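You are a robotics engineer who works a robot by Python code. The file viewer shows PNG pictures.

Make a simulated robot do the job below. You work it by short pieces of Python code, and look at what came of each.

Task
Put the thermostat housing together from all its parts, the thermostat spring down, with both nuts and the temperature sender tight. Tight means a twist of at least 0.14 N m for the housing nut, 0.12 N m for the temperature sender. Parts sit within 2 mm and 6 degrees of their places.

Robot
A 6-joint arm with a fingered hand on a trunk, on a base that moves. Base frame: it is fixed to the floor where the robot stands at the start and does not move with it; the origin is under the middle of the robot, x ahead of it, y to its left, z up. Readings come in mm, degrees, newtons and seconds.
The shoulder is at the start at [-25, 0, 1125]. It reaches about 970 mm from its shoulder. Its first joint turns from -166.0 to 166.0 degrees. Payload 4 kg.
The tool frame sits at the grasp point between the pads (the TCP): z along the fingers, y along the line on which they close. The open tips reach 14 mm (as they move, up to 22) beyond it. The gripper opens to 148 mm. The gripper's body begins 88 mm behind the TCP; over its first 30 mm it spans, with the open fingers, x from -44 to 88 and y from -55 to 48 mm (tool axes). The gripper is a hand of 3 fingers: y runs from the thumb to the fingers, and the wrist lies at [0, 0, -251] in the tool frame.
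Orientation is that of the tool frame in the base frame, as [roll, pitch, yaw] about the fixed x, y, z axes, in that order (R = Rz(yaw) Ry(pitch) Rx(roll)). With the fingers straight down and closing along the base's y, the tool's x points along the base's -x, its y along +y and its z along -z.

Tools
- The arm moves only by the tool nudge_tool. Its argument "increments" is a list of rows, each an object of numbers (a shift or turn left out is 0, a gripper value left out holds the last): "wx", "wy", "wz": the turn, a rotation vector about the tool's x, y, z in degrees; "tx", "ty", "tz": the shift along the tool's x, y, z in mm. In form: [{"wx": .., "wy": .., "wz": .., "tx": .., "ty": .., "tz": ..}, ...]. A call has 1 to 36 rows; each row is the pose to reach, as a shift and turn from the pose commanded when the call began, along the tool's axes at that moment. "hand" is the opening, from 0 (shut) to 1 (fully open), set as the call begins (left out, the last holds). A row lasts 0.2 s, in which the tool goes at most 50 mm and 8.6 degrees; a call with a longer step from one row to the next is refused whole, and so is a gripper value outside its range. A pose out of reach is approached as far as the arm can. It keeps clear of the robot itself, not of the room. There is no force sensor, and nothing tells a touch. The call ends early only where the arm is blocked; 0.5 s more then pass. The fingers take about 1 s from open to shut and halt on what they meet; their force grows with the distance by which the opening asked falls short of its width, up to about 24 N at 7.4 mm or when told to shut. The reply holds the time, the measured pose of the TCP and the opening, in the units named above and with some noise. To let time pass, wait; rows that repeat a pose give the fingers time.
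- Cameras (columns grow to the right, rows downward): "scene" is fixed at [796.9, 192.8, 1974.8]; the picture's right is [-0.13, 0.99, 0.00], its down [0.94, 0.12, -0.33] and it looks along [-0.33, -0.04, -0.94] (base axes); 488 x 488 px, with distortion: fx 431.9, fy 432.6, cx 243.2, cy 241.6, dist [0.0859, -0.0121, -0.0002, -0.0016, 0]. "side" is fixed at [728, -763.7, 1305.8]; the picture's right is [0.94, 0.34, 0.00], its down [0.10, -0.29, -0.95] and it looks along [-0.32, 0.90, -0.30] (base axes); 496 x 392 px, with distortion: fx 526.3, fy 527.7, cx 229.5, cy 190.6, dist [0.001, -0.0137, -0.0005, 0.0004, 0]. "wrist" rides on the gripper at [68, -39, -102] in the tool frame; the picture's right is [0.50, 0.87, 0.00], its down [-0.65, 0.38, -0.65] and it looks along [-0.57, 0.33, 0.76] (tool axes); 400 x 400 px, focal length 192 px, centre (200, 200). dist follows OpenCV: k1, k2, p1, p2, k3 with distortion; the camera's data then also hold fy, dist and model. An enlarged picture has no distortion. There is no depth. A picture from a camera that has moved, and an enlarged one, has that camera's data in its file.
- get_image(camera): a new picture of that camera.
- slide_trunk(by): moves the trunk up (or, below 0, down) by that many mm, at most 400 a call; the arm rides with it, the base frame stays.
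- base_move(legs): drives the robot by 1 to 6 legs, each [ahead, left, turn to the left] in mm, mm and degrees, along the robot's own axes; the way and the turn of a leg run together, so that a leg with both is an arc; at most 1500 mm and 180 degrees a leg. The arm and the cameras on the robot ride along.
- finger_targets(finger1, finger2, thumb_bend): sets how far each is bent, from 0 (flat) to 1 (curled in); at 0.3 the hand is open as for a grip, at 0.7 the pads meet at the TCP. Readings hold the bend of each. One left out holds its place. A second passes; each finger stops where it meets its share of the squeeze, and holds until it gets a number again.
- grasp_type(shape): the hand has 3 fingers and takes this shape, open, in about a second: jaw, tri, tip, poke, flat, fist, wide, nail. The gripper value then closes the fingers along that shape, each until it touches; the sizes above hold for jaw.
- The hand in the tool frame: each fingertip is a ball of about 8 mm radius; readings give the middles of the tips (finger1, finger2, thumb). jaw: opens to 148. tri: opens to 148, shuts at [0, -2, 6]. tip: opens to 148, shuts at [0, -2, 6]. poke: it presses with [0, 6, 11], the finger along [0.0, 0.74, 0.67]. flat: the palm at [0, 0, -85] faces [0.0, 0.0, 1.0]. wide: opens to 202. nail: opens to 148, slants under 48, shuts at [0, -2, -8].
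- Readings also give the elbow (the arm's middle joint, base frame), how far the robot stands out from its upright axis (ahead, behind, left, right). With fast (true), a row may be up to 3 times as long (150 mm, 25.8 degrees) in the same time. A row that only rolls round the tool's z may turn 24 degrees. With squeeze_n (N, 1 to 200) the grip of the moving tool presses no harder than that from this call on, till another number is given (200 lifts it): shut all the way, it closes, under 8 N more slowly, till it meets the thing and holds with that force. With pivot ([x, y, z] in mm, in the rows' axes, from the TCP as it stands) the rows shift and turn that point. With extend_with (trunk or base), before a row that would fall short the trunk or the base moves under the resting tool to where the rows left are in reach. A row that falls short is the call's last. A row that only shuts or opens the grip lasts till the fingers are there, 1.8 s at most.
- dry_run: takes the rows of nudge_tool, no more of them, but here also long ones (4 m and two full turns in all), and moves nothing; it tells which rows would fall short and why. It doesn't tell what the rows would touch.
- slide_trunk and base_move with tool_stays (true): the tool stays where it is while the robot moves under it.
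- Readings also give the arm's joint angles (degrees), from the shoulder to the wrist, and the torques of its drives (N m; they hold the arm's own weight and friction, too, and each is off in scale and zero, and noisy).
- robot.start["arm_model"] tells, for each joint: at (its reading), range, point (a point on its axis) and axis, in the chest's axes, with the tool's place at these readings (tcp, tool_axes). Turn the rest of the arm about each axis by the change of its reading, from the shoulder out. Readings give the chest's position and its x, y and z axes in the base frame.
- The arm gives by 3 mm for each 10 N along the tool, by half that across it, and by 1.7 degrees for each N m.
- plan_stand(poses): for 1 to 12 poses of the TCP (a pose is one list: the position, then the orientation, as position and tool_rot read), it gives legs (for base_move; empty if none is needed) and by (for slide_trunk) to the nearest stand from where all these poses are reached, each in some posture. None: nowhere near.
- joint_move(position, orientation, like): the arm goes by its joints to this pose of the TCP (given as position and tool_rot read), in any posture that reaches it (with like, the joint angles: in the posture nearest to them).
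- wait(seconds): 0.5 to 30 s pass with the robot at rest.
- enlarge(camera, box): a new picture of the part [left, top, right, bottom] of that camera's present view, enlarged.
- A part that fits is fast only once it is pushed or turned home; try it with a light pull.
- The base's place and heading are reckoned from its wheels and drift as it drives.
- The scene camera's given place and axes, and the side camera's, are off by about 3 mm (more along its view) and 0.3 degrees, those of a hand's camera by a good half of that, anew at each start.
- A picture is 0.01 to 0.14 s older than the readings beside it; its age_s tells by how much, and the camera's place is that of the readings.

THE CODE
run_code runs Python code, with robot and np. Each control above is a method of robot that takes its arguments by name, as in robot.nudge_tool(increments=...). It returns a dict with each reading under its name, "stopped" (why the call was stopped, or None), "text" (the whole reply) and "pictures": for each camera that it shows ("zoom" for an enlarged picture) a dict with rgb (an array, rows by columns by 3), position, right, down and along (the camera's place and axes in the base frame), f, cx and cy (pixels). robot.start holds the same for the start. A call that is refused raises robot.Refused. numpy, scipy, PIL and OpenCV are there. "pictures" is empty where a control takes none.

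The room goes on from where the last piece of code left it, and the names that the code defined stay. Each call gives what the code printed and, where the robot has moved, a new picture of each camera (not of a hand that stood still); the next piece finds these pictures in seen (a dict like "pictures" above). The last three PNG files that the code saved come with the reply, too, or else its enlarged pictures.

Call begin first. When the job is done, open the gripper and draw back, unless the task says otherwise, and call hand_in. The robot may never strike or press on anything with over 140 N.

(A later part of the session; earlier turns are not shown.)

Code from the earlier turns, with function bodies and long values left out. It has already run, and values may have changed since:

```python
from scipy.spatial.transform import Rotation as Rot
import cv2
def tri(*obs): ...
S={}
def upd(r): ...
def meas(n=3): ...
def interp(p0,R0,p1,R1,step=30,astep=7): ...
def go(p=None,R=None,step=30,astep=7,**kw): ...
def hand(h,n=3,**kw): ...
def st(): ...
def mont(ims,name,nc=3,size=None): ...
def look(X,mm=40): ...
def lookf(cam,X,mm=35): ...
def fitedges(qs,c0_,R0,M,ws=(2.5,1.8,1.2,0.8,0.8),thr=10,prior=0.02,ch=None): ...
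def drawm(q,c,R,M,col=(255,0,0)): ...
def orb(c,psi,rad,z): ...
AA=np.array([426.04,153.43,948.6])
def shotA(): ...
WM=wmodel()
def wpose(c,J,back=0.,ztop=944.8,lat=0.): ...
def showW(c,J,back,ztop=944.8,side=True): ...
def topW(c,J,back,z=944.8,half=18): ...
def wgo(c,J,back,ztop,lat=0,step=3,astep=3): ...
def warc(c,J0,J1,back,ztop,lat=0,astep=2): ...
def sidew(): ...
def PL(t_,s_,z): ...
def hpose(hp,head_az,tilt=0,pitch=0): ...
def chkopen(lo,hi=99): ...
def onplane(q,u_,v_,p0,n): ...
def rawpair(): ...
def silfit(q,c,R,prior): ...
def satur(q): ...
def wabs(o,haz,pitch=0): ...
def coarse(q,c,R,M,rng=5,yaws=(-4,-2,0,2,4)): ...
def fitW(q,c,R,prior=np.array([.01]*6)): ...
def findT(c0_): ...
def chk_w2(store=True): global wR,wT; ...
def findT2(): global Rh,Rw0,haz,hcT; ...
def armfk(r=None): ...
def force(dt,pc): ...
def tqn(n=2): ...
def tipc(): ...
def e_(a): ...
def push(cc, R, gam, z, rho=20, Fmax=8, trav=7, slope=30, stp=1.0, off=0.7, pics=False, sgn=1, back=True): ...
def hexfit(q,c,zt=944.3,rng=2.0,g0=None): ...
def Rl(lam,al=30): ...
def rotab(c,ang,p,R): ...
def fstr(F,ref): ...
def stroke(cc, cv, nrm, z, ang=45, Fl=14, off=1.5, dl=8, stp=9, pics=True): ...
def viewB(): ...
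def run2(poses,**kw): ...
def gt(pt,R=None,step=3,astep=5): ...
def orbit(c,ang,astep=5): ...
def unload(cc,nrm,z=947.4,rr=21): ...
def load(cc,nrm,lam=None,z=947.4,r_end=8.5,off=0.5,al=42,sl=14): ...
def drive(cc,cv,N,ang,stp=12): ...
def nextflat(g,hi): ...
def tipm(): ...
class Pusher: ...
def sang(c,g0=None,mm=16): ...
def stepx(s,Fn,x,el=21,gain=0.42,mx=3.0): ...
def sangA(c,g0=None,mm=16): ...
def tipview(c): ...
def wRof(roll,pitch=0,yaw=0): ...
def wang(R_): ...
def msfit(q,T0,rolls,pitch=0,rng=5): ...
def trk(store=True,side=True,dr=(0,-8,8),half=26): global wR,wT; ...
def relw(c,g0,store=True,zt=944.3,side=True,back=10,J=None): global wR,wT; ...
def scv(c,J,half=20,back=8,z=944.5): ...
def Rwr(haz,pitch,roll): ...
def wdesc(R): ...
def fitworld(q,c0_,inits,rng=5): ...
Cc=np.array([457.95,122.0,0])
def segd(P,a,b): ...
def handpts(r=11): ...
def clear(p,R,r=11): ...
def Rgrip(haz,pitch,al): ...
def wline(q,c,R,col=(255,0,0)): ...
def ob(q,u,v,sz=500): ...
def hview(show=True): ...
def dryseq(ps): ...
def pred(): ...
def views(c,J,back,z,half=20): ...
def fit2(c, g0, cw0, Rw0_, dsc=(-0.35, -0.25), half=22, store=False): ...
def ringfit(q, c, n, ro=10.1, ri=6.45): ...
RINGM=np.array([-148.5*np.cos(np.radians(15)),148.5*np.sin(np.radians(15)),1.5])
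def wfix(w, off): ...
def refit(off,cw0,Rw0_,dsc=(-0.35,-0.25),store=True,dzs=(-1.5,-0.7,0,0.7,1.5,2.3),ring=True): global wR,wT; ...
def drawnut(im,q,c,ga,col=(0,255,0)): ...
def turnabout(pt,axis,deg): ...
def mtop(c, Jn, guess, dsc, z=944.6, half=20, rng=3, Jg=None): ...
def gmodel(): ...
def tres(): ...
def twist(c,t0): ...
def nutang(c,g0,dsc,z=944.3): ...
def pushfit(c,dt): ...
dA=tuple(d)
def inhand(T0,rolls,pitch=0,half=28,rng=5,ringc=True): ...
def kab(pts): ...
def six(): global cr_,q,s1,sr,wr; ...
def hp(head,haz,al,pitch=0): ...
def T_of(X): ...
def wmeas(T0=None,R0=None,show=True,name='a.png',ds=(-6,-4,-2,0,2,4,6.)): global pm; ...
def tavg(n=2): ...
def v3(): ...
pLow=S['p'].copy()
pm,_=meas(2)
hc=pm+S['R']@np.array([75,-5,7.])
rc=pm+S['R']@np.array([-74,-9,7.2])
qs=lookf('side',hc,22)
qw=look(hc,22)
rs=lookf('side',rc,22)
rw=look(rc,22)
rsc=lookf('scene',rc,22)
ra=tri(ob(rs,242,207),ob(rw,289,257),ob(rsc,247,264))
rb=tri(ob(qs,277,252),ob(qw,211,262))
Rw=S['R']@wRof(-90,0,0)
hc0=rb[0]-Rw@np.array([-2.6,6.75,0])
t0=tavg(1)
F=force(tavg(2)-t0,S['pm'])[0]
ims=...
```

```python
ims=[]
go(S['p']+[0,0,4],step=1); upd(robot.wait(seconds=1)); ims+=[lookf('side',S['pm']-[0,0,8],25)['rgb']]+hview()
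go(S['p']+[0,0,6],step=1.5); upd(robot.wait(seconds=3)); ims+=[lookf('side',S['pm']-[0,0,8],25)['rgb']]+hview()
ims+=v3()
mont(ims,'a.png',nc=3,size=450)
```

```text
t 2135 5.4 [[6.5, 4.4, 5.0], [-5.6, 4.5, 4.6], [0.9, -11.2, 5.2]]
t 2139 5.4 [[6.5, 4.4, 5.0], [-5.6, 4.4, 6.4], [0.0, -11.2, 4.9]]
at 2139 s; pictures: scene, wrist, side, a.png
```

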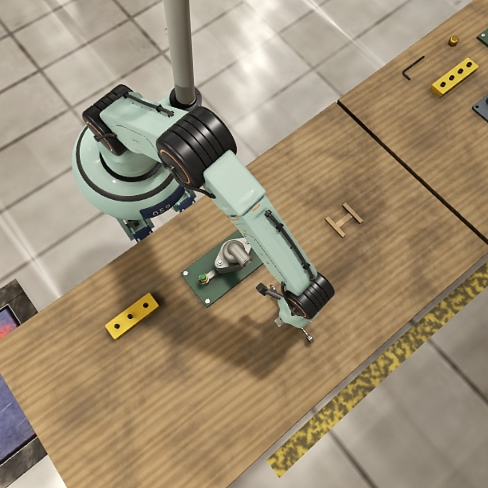

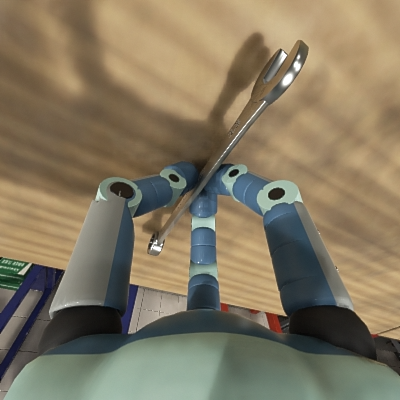

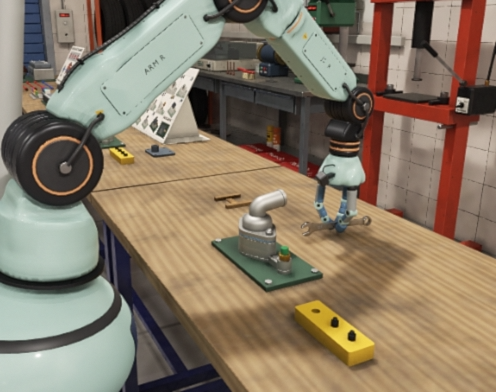

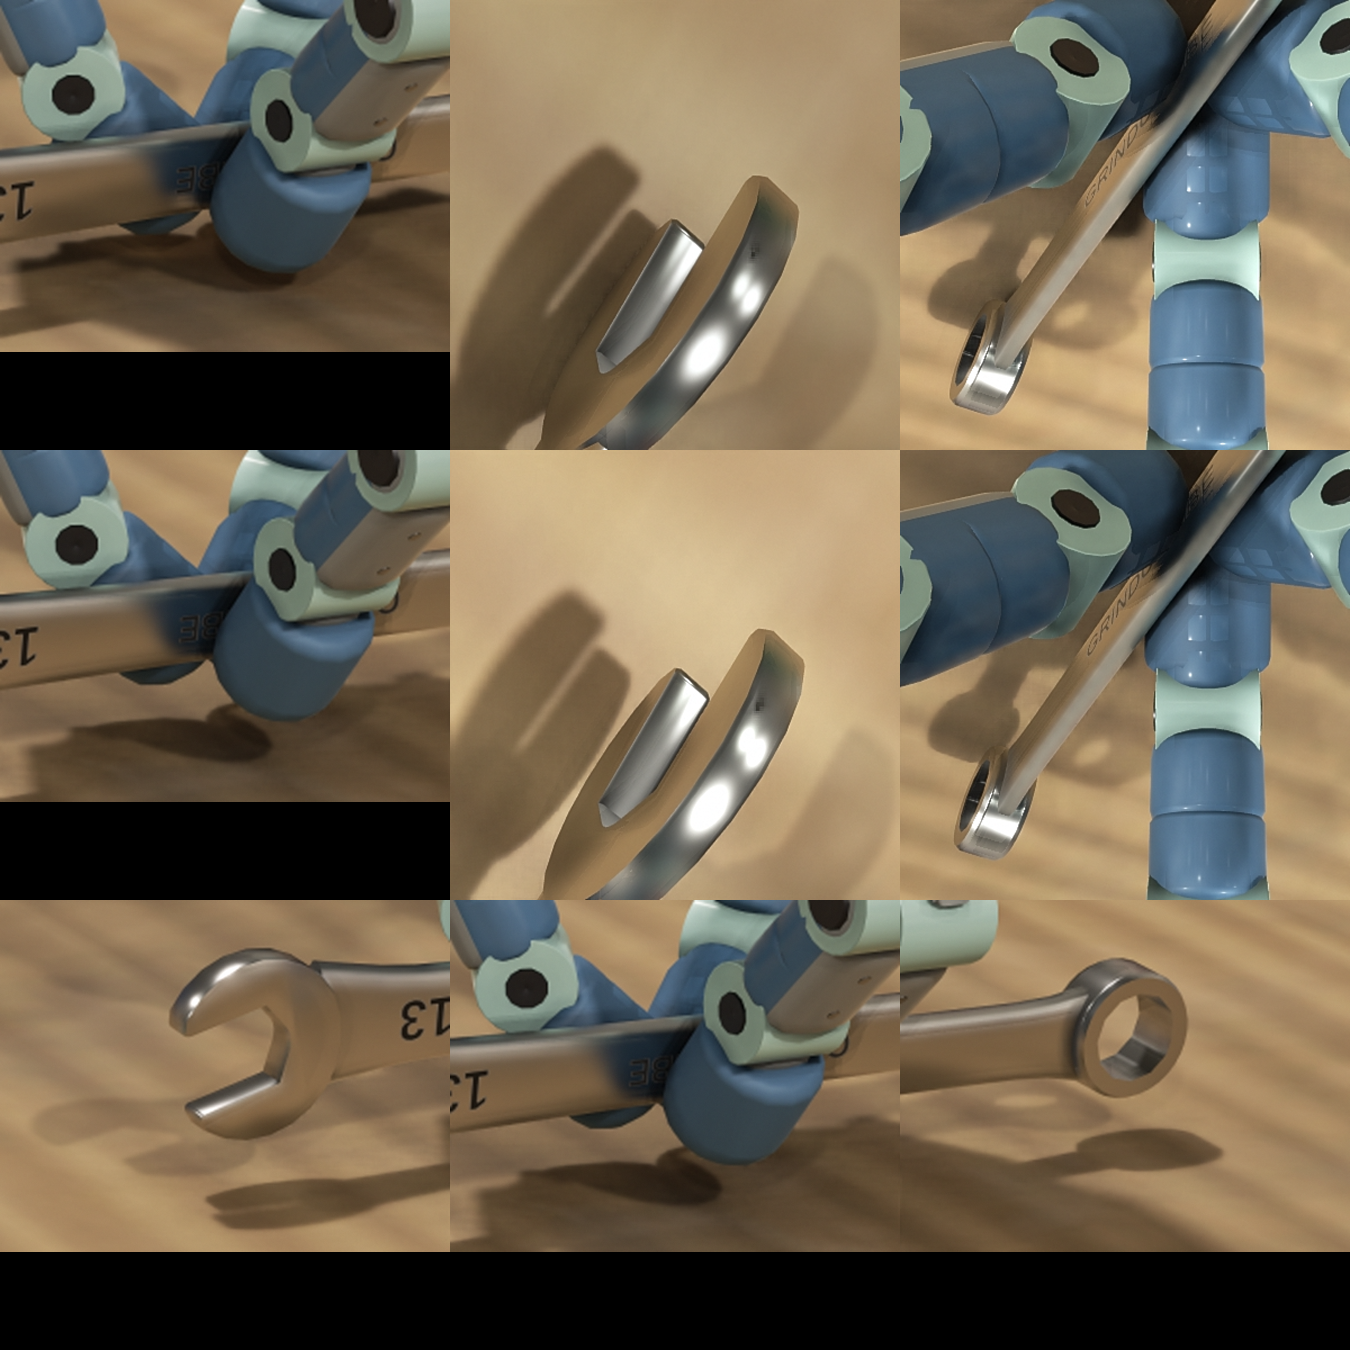

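```python
wT=np.array([75.3,-4.5,6.2]); wR=wRof(-88,0,-0.5)
ims=[]
go([584,284,908],Rgrip(224,0,20),step=3,astep=3); go([582,284,913],Rgrip(226,0,42),step=3,astep=3); ims+=hview()
go([575,284,929],Rgrip(230,0,62),step=4,astep=3); ims+=hview()
W1=(orb(Cc,62,185,948),Rgrip(243,0,80)); print(clear(*W1),dryseq([W1]))
go(*W1,step=4,astep=3); upd(robot.wait(seconds=1)); ims+=hview(); st()
mont(ims,'a.png',nc=2,size=450)
```

```text
t 2142 5.4 [[6.5, 4.4, 5.0], [-6.1, 5.2, 6.4], [-0.1, -10.8, 4.7]]
t 2145 5.0 [[5.9, 5.6, 5.6], [-6.1, 5.2, 6.4], [-0.1, -10.8, 4.7]]
bench/palm 38 plate/f1 77 pipe/cam 90 flange/cam 99 every row is in reach
t 2148 5.0 [[6.2, 4.8, 5.7], [-6.1, 5.2, 6.4], [-0.1, -10.8, 4.7]]
pos [547.  283.7 946.9] err [ 2.2  -1.65 -1.1 ] rerr [-0.05 -0.09 -0.2 ] phi 152.8 open 5.0 tips [[6.2, 4.8, 5.7], [-6.1, 5.2, 6.4], [-0.1, -10.8, 4.7]] q [-35.5, 56.9, 0.0, 84.3, -72.9, 94.0, -29.9]
at 2148 s; pictures: scene, wrist, side, a.png
```

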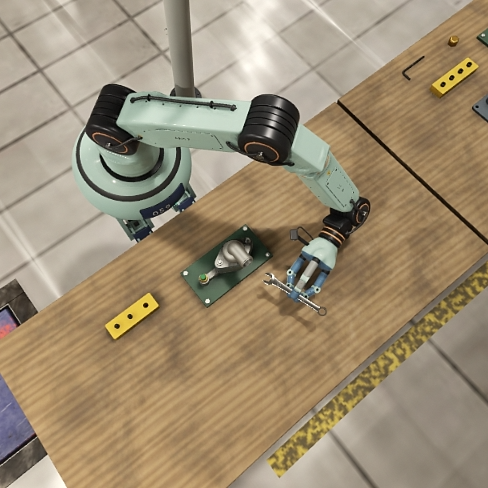

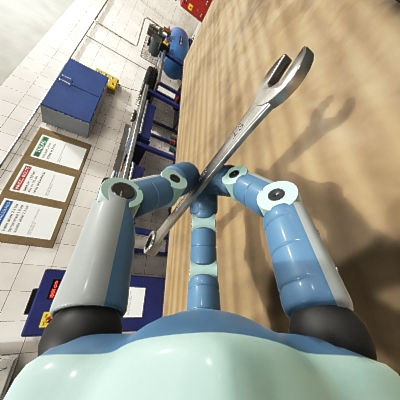

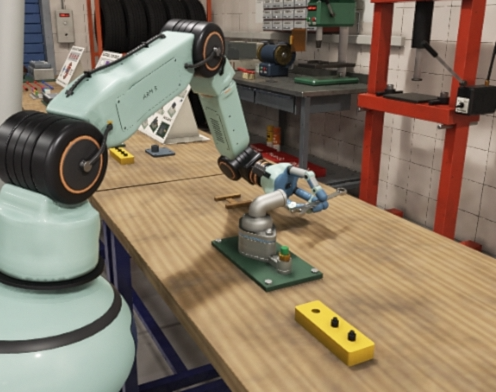

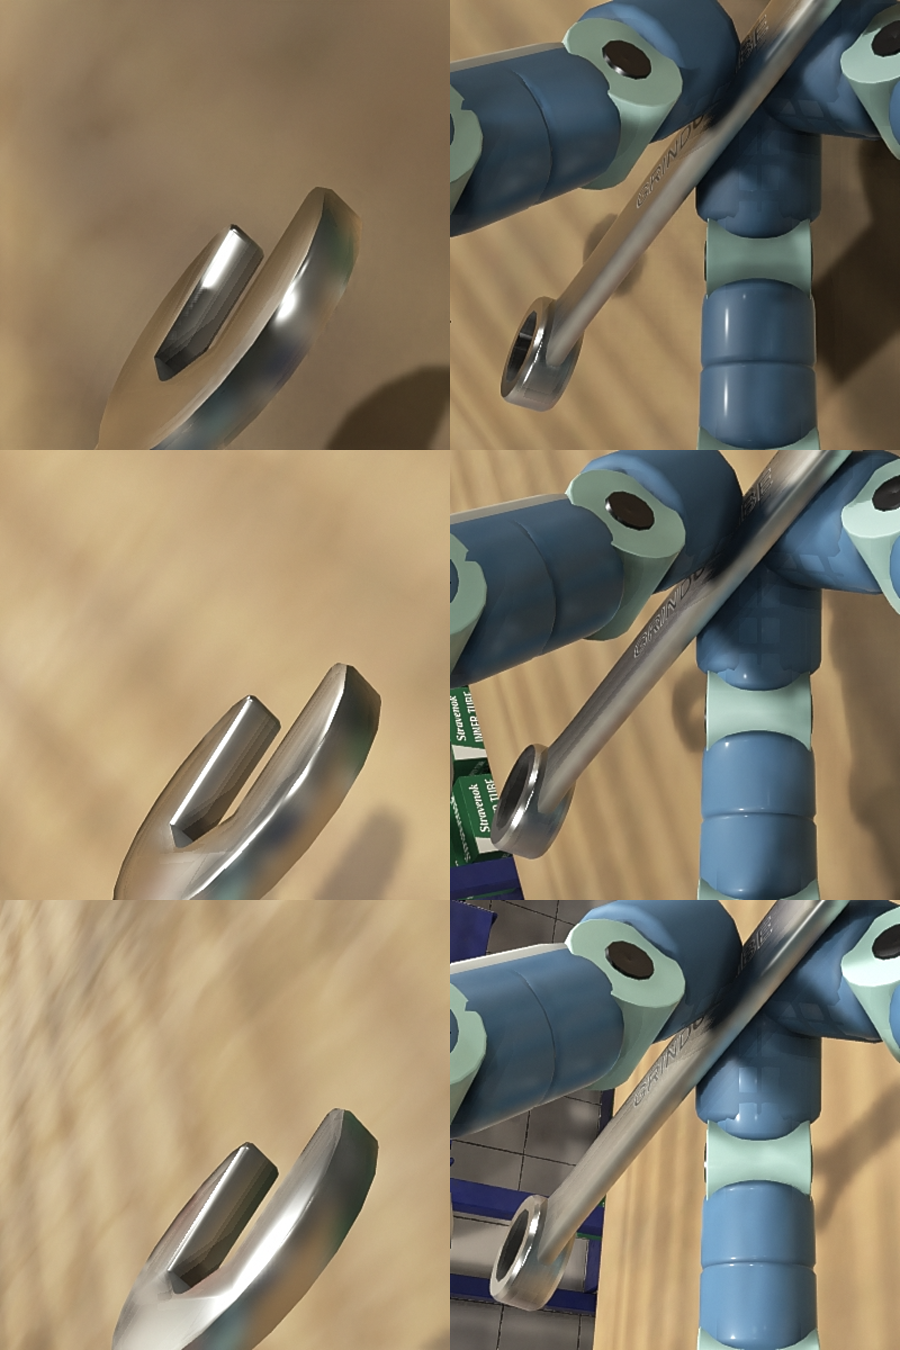

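```python
pm,_=meas(3); print(pm,pm-S['p'])
hc=pm+S['R']@np.array([75,0,6.]); rc=pm+S['R']@np.array([-74,-11,6.])
qs=lookf('side',hc,22); qw=look(hc,22); qc=lookf('scene',hc,22); rs=lookf('side',rc,22); rw=look(rc,22); rsc=lookf('scene',rc,22)
mont([qs,qw,qc,rs,rw,rsc],'a.png',nc=3,size=500)
```

```text
[547.  283.7 946.9] [ 2.2  -1.65 -1.1 ]
at 2150 s; pictures: scene, wrist, side, a.png
```

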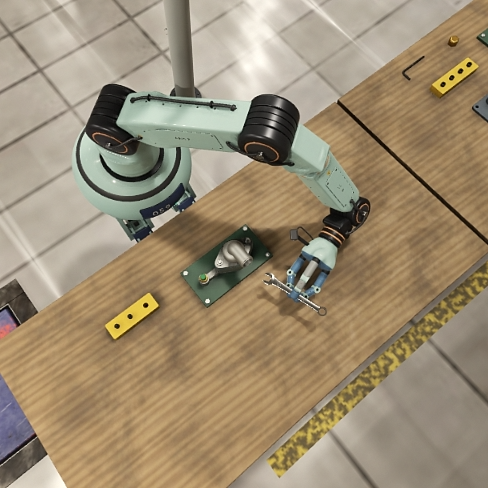

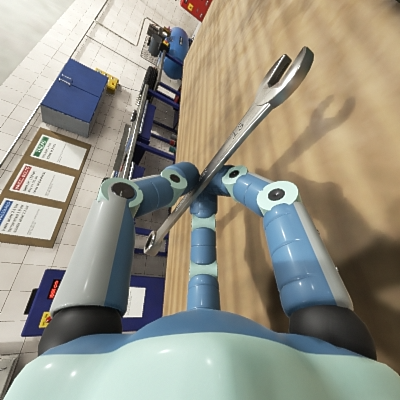

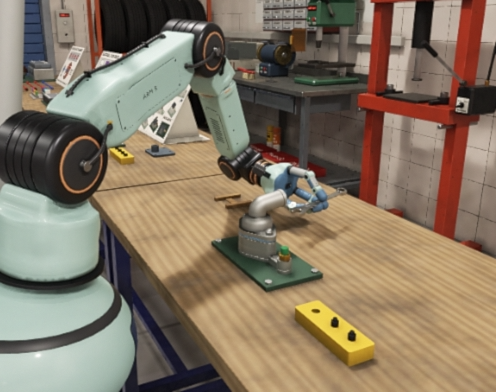

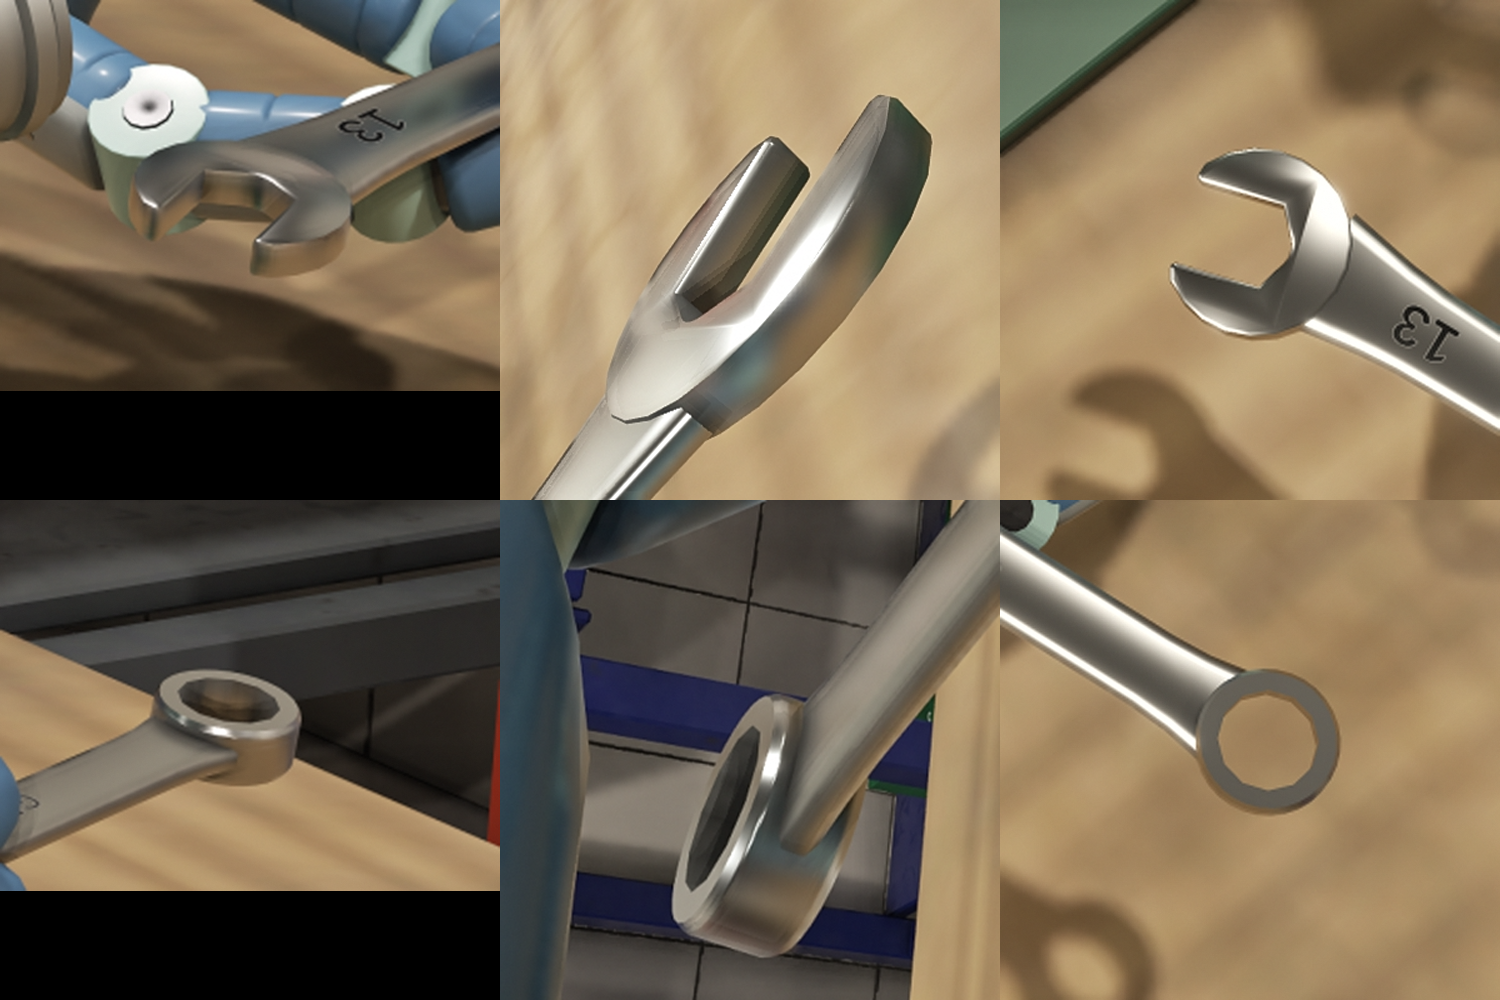

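```python
ra=tri(ob(rs,229,200),ob(rw,223,308),ob(rsc,267,241)); print(ra,T_of(ra[0]))
rb=tri(ob(qs,293,199),ob(qw,175,292),ob(qc,261,288)); print(rb,T_of(rb[0]))
rb2=tri(ob(qs,205,171),ob(qc,285,204)); print(rb2,T_of(rb2[0]))
Rw=S['R']@wRof(-88,0,-4); hc0=rb[0]-Rw@np.array([-2.6,6.75,0]); print(T_of(hc0))
c_,R_,e,n=fitedges([satur(qs),satur(qw),satur(qc)],hc0,Rw,WM,ws=(1.5,1.0,0.7,0.5),prior=np.array([.01]*6)); print(c_,T_of(c_),wang(S['R'].T@R_),wdesc(R_),e,n)
a_=R_@RINGM; b_=ra[0]-c_; ax_=np.cross(a_,b_); ax_=ax_/np.linalg.norm(ax_)*np.arccos(np.clip(a_@b_/np.linalg.norm(a_)/np.linalg.norm(b_),-1,1)); R2=Rot.from_rotvec(ax_).as_matrix()@R_
print(np.linalg.norm(b_),wang(S['R'].T@R2),wdesc(R2))
mont([drawm(q_,c_,R2,WM) for q_ in (qs,qw,qc)],'a.png',size=500,nc=3)
```

```text
(array([584.55, 347.89, 956.56]), [1.1, 1.02, 0.22]) [-74.25 -10.27   2.57]
(array([524.66, 216.1 , 946.12]), [0.8, 0.73, 0.37]) [70.37 -1.11 10.75]
(array([511.23, 218.86, 947.1 ]), [0.22, 0.22]) [74.01  0.22 -2.43]
[74.61 -0.61  4.91]
[517.36 215.02 945.88] [74.65  0.17  4.88] [-89.52   1.6   -1.99] [244.23  -2.24  -9.47] 0.09119039003523591 [63, 50, 77]
149.27936557319856 [-89.56   0.88  -3.43] [243.27  -3.53  -9.52]
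at 2150 s; pictures: a.png
```

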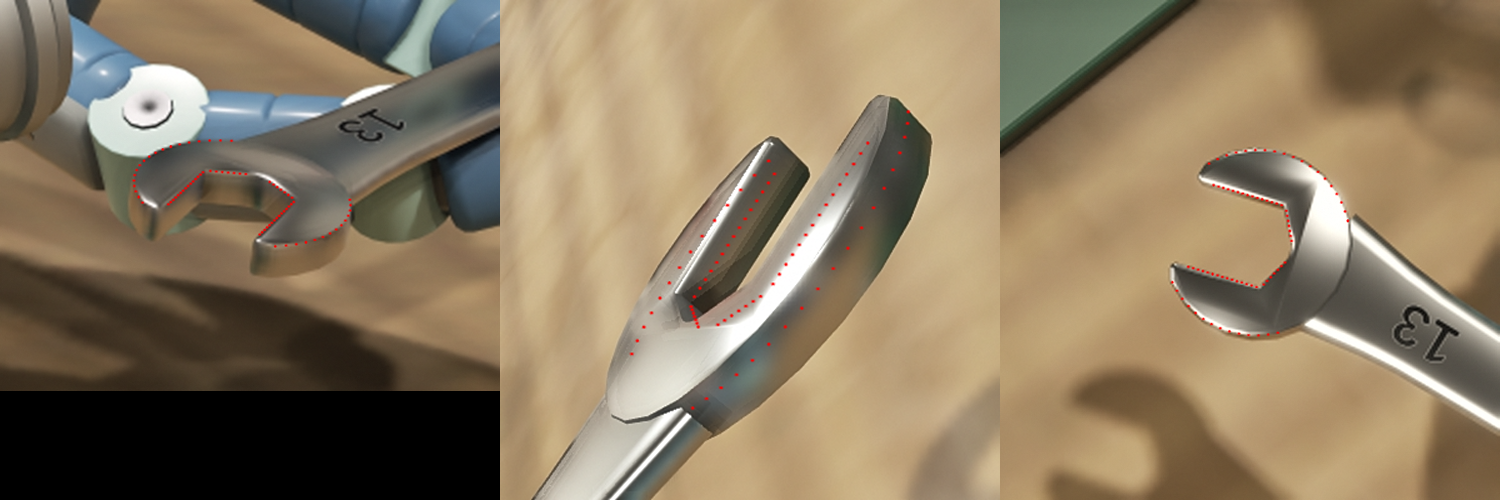

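```python
wT=np.array([74.6,0.0,4.9]); wR=wRof(-86.5,0.9,-3.4)
ga,s_,im=nutang(AA,-11.75,dA); print(ga,s_)
JA=ga-60
Q1=wpose(AA,JA,45,957); Q2=wpose(AA,JA,32,956); Q3=wpose(AA,JA,19,949.5); Q4=wpose(AA,JA,1.5,944.7)
for P in (Q1,Q2,Q3,Q4,wpose(AA,JA-30,1.5,944.7),wpose(AA,JA-58,1.5,944.7)): print(P[0],clear(*P))
print(dryseq([Q1,Q2,Q3,Q4,wpose(AA,JA-30,1.5,944.7),wpose(AA,JA-55,1.5,944.7)]))
mont([im],'a.png',nc=1,size=500)
```

```text
-11.75 237.17941961125211
[400.9  275.11 953.81] bench/wrist 26 plate/f1 62 flange/f1 83 dome/f1 107
[404.97 262.76 952.81] bench/wrist 25 plate/f1 54 flange/f1 70 dome/f1 94
[409.04 250.41 946.31] bench/wrist 19 plate/f1 42 flange/f1 57 dome/f1 82
[414.52 233.79 941.51] bench/wrist 14 plate/f1 30 flange/f1 39 dome/f1 64
[455.04 228.09 941.51] bench/wrist 14 plate/f1 27 flange/f1 38 dome/f1 54
[485.58 205.07 941.51] bench/wrist 14 plate/f1 25 pipe/th 29 flange/f1 30
every row is in reach
at 2150 s; pictures: scene, wrist, side, a.png
```

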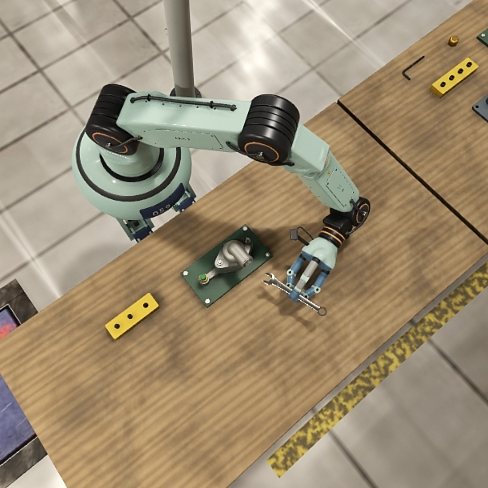

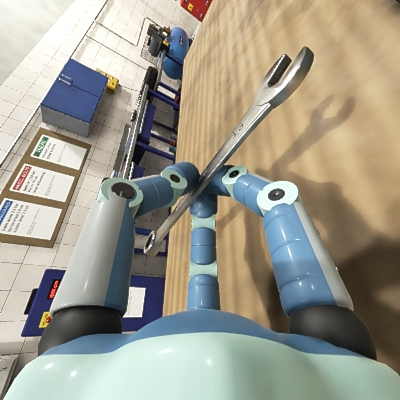

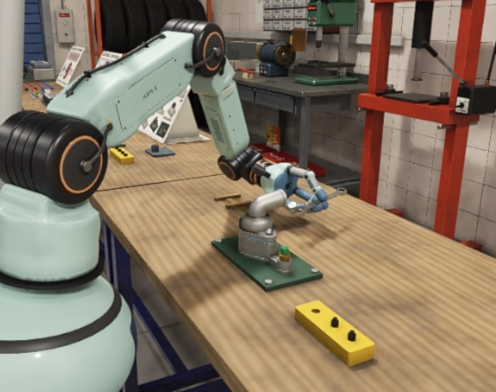

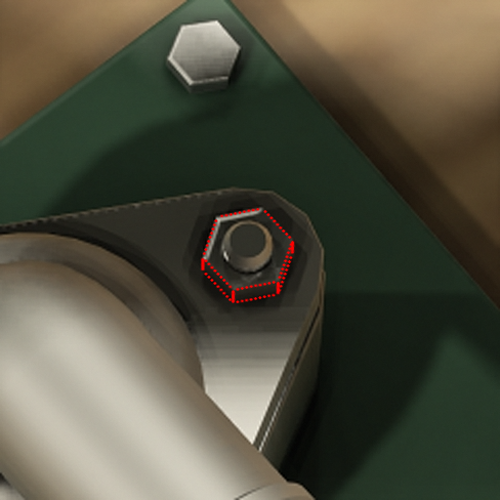

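```python
wR=wRof(-86.0,0.9,-3.4)
Q1=wpose(AA,JA,45,957); Q2=wpose(AA,JA,32,955); Q3=wpose(AA,JA,20,949)
for P in interp(S['p'],S['R'],*Q1,step=40,astep=8): print(clear(*P))
go(*Q1,step=7,astep=2); go(*Q2,step=4); go(*Q3,step=3); upd(robot.wait(seconds=0.5)); st()
q,im=scv(AA,JA,22,12,944.5)
mont([cv2.resize(im,(600,600)),cv2.resize(look(np.r_[AA[:2],943]-10*e_(JA),26)['rgb'],(600,600))]+[cv2.resize(i,(600,600)) for i in hview()],'a.png',nc=2)
```

```text
bench/palm 36 plate/f1 56 pipe/f1 91 flange/cam 91
bench/palm 35 plate/f1 48 flange/f1 83 pipe/f1 91
bench/wrist 33 plate/f1 50 flange/f1 79 dome/f1 100
bench/wrist 28 plate/f1 62 flange/f1 83 dome/f1 107
pos [409.9 248.3 946.3] err [ 1.21 -3.06  0.45] rerr [-0.15  0.09 -0.1 ] phi -136.3 open 5.0 tips [[6.2, 4.8, 5.7], [-6.1, 5.2, 6.4], [-0.1, -10.8, 4.7]] q [-53.8, 51.9, 0.0, 116.7, -84.5, 92.8, -9.8]
t 2158 5.0 [[6.2, 4.8, 5.7], [-6.1, 5.2, 6.4], [-0.1, -10.8, 4.7]]
at 2158 s; pictures: scene, wrist, side, a.png
```

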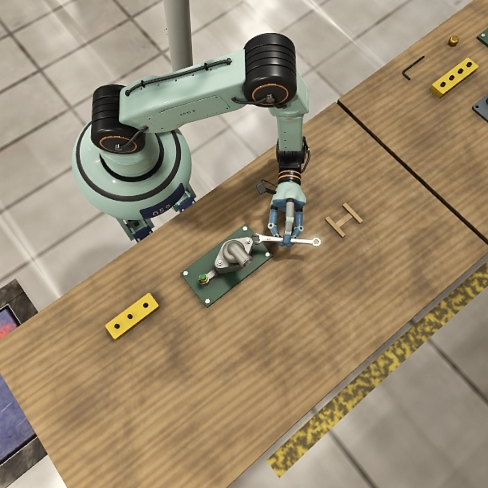

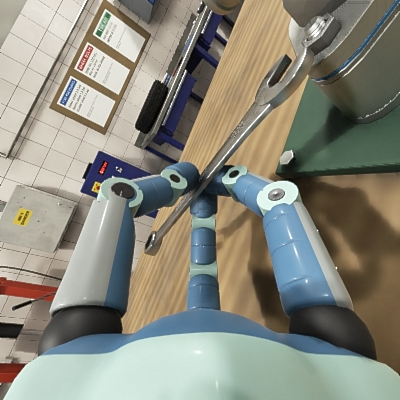

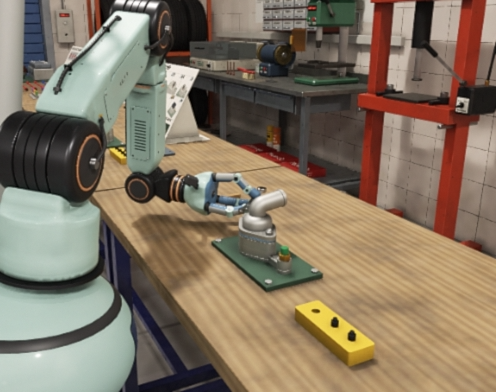

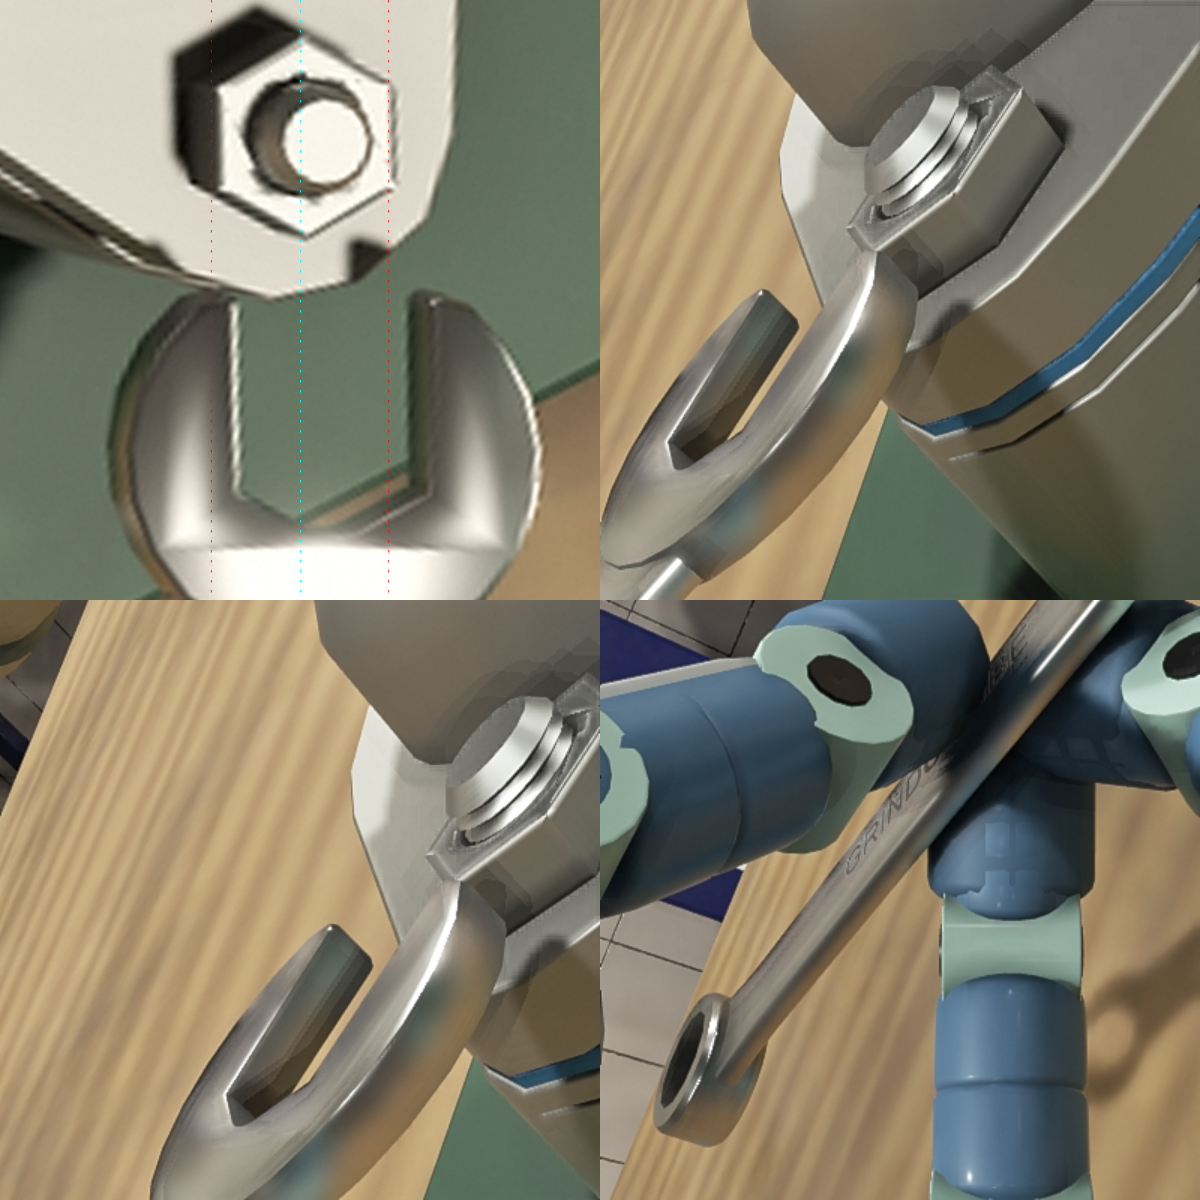

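```python
go(S['p']+[0,0,-3.0],step=1); upd(robot.wait(seconds=0.5)); st()
m=mtop(AA,JA,np.r_[AA[:2],944.6]-23*e_(JA),dA)
q,im=scv(AA,JA,20,9,944.5)
mont([cv2.resize(im,(600,600)),cv2.resize(m['im'],(600,600)),cv2.resize(look(np.r_[AA[:2],943]-10*e_(JA),22)['rgb'],(600,600))],'a.png',nc=3)
```

```text
pos [410.9 248.6 941.7] err [ 2.21 -2.76 -1.15] rerr [-0.15  0.09 -0.1 ] phi -136.3 open 5.0 tips [[6.2, 4.8, 5.7], [-6.1, 5.2, 6.4], [-0.1, -10.8, 4.7]] q [-53.7, 52.4, 0.0, 116.5, -84.6, 92.7, -9.5]
t 2159.0 back 19.98 nut-left 0.57 tip-left -0.55 dJ -0.3 n 70 e 0.06 open 5.0
at 2159 s; pictures: scene, wrist, side, a.png
```

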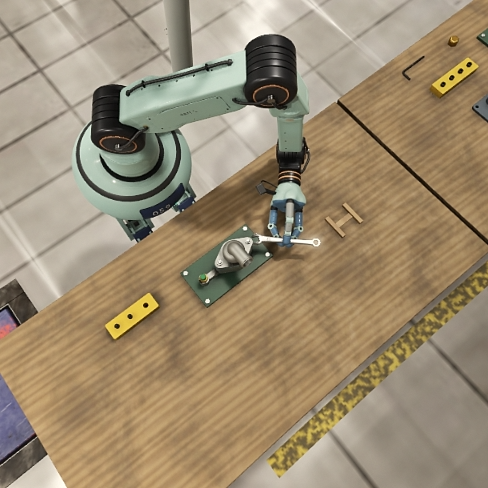

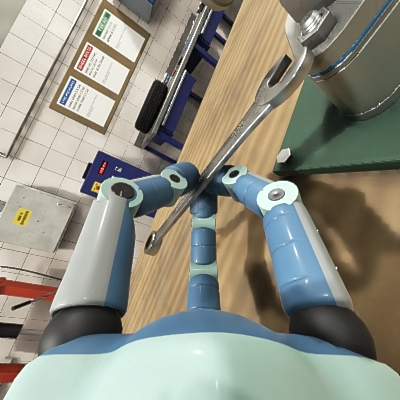

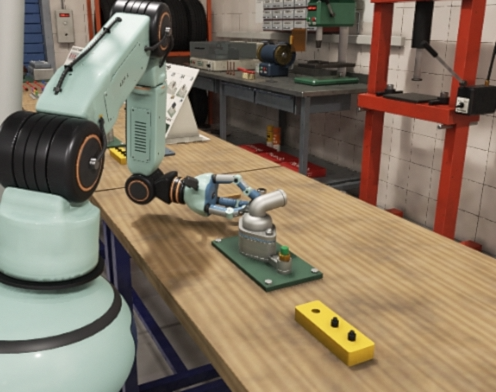

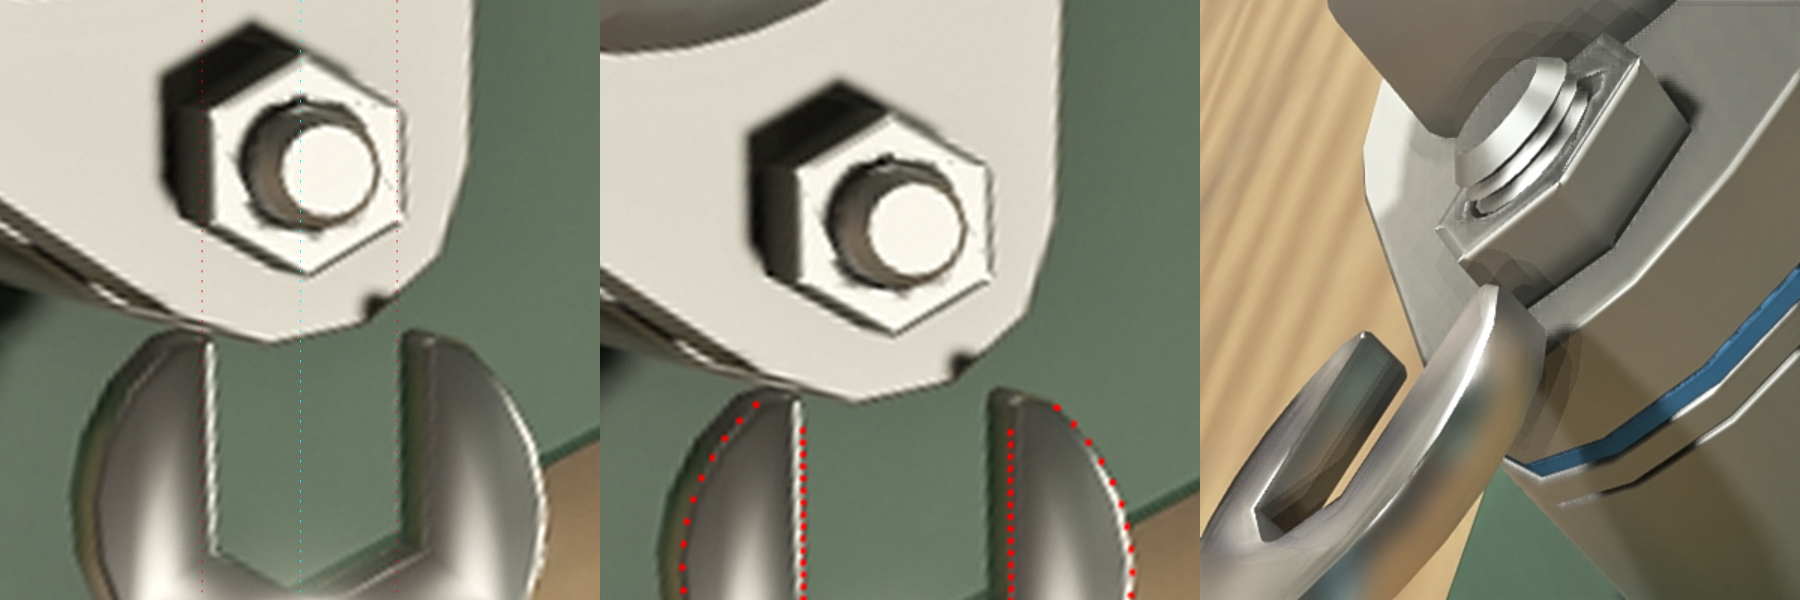

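```python
go(S['p']+[0,0,0.6]+0.4*e_(JA+90)+2.0*e_(JA),step=1); upd(robot.wait(seconds=0.5))
m=mtop(AA,JA,m['c']+2*e_(JA),dA); ims=[]
for i in range(10):
    if m['n']<40 or m['back']<14.8: break
    adv=1.6 if abs(m['tiplat'])<0.6 else 0
    d_=adv*e_(JA)+0.6*m['tiplat']*e_(JA-90)
    go(S['p']+d_,step=1); upd(robot.wait(seconds=0.5)); m=mtop(AA,JA,m['c']+d_,dA)
st()
q,im=scv(AA,JA,20,9,944.5)
mont([cv2.resize(im,(600,600)),cv2.resize(m['im'],(600,600)),cv2.resize(look(np.r_[AA[:2],943]-8*e_(JA),22)['rgb'],(600,600))],'a.png',nc=3)
```

```text
t 2160.4 back 17.91 nut-left 0.18 tip-left -0.17 dJ -0.4 n 68 e 0.05 open 5.0
t 2161.4 back 16.97 nut-left 0.40 tip-left -0.35 dJ -0.7 n 72 e 0.08 open 5.0
t 2162.4 back 15.95 nut-left 0.48 tip-left -0.47 dJ -0.6 n 67 e 0.08 open 5.0
t 2163.5 back 14.37 nut-left 0.55 tip-left -0.54 dJ -0.8 n 62 e 0.06 open 5.0
pos [413.3 244.2 942.5] err [ 1.54 -1.01 -0.95] rerr [-0.15  0.09 -0.1 ] phi -136.3 open 5.0 tips [[6.2, 4.8, 5.7], [-6.1, 5.2, 6.4], [-0.1, -10.8, 4.7]] q [-53.5, 52.0, 0.0, 117.6, -84.7, 92.6, -8.8]
at 2164 s; pictures: scene, wrist, side, a.png
```

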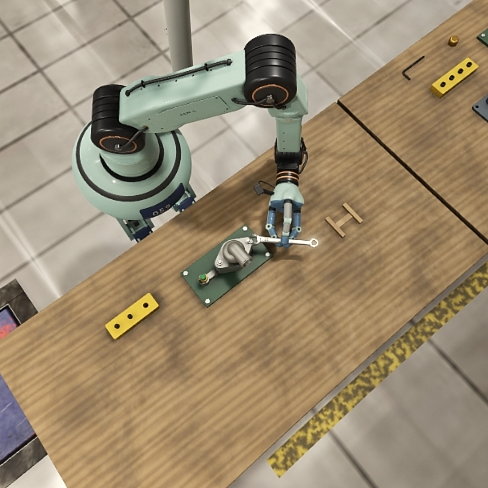

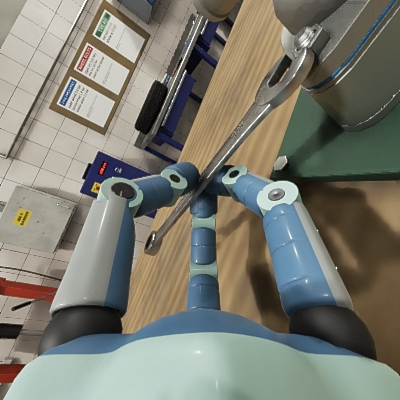

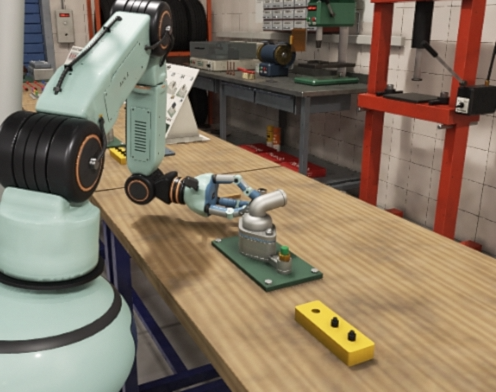

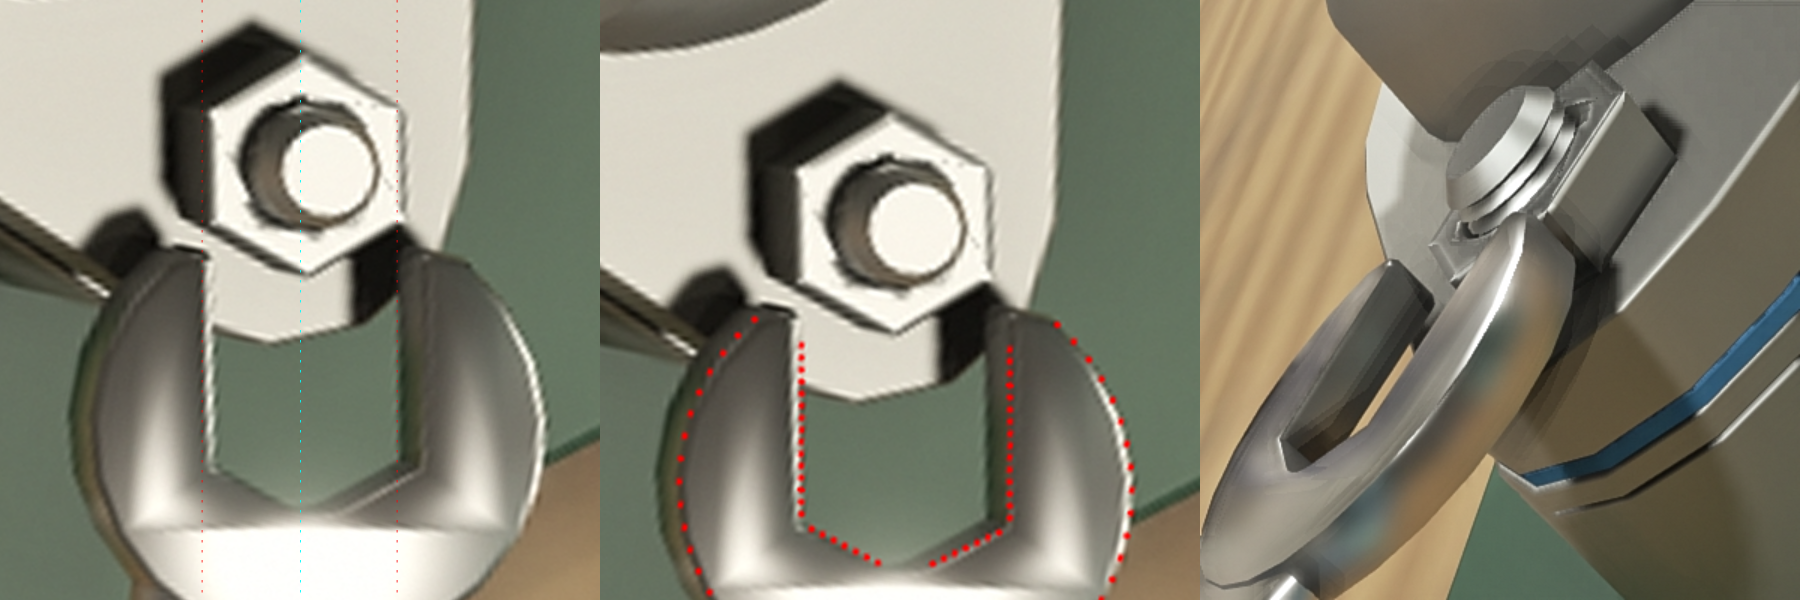

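```python
go(S['p']+[0,0,-1.1],step=1); upd(robot.wait(seconds=0.5)); t0=tavg(1)
m=mtop(AA,JA,m['c'],dA); q,im0=scv(AA,JA,20,9,944.5); print(S['pm'])
for i in range(10):
    if m['n']<40 or m['back']<10.5 or S['r']['opening']<3.2: break
    tl=m['tiplat']+0.1
    adv=1.4 if abs(tl)<0.45 else 0
    d_=adv*e_(JA)+0.6*tl*e_(JA-90)
    go(S['p']+d_,step=0.8); upd(robot.wait(seconds=0.5)); m=mtop(AA,JA,m['c']+d_,dA); print(S['pm'],force(tres()-t0,S['pm'])[0])
st()
q,im=scv(AA,JA,20,9,944.5)
mont([cv2.resize(im0,(600,600)),cv2.resize(im,(600,600)),cv2.resize(look(np.r_[AA[:2],943]-8*e_(JA),22)['rgb'],(600,600))],'a.png',nc=3)
```

```text
t 2165.2 back 13.56 nut-left -0.96 tip-left 0.99 dJ -0.8 n 61 e 0.09 open 5.0
[413.1 244.7 940.9]
t 2166.2 back 13.69 nut-left -0.20 tip-left 0.18 dJ -0.1 n 60 e 0.06 open 5.0
[412.8 245.  941.1] [-0.11  0.16 -0.13]
t 2167.6 back 12.04 nut-left 0.03 tip-left 0.13 dJ -3.7 n 60 e 0.07 open 3.6
[414.1 242.  940.8] [-0.28 -0.06 -0.09]
t 2168.8 back 10.59 nut-left -0.04 tip-left 0.11 dJ -3.5 n 55 e 0.08 open 3.6
[414.1 240.  942.5] [-0.04 -0.4   0.06]
t 2169.8 back 9.68 nut-left -0.27 tip-left 0.28 dJ -2.5 n 57 e 0.07 open 3.6
[413.6 239.3 941.3] [-0.29 -0.48  0.02]
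pos [413.6 239.3 941.3] err [ 1.55 -1.59 -1.05] rerr [-0.15  0.09 -0.1 ] phi -136.3 open 3.6 tips [[5.0, 3.2, 3.3], [-4.6, 1.3, 5.1], [0.2, -8.0, 4.0]] q [-53.5, 52.1, 0.0, 118.4, -84.7, 92.5, -8.0]
at 2170 s; pictures: scene, wrist, side, a.png
```

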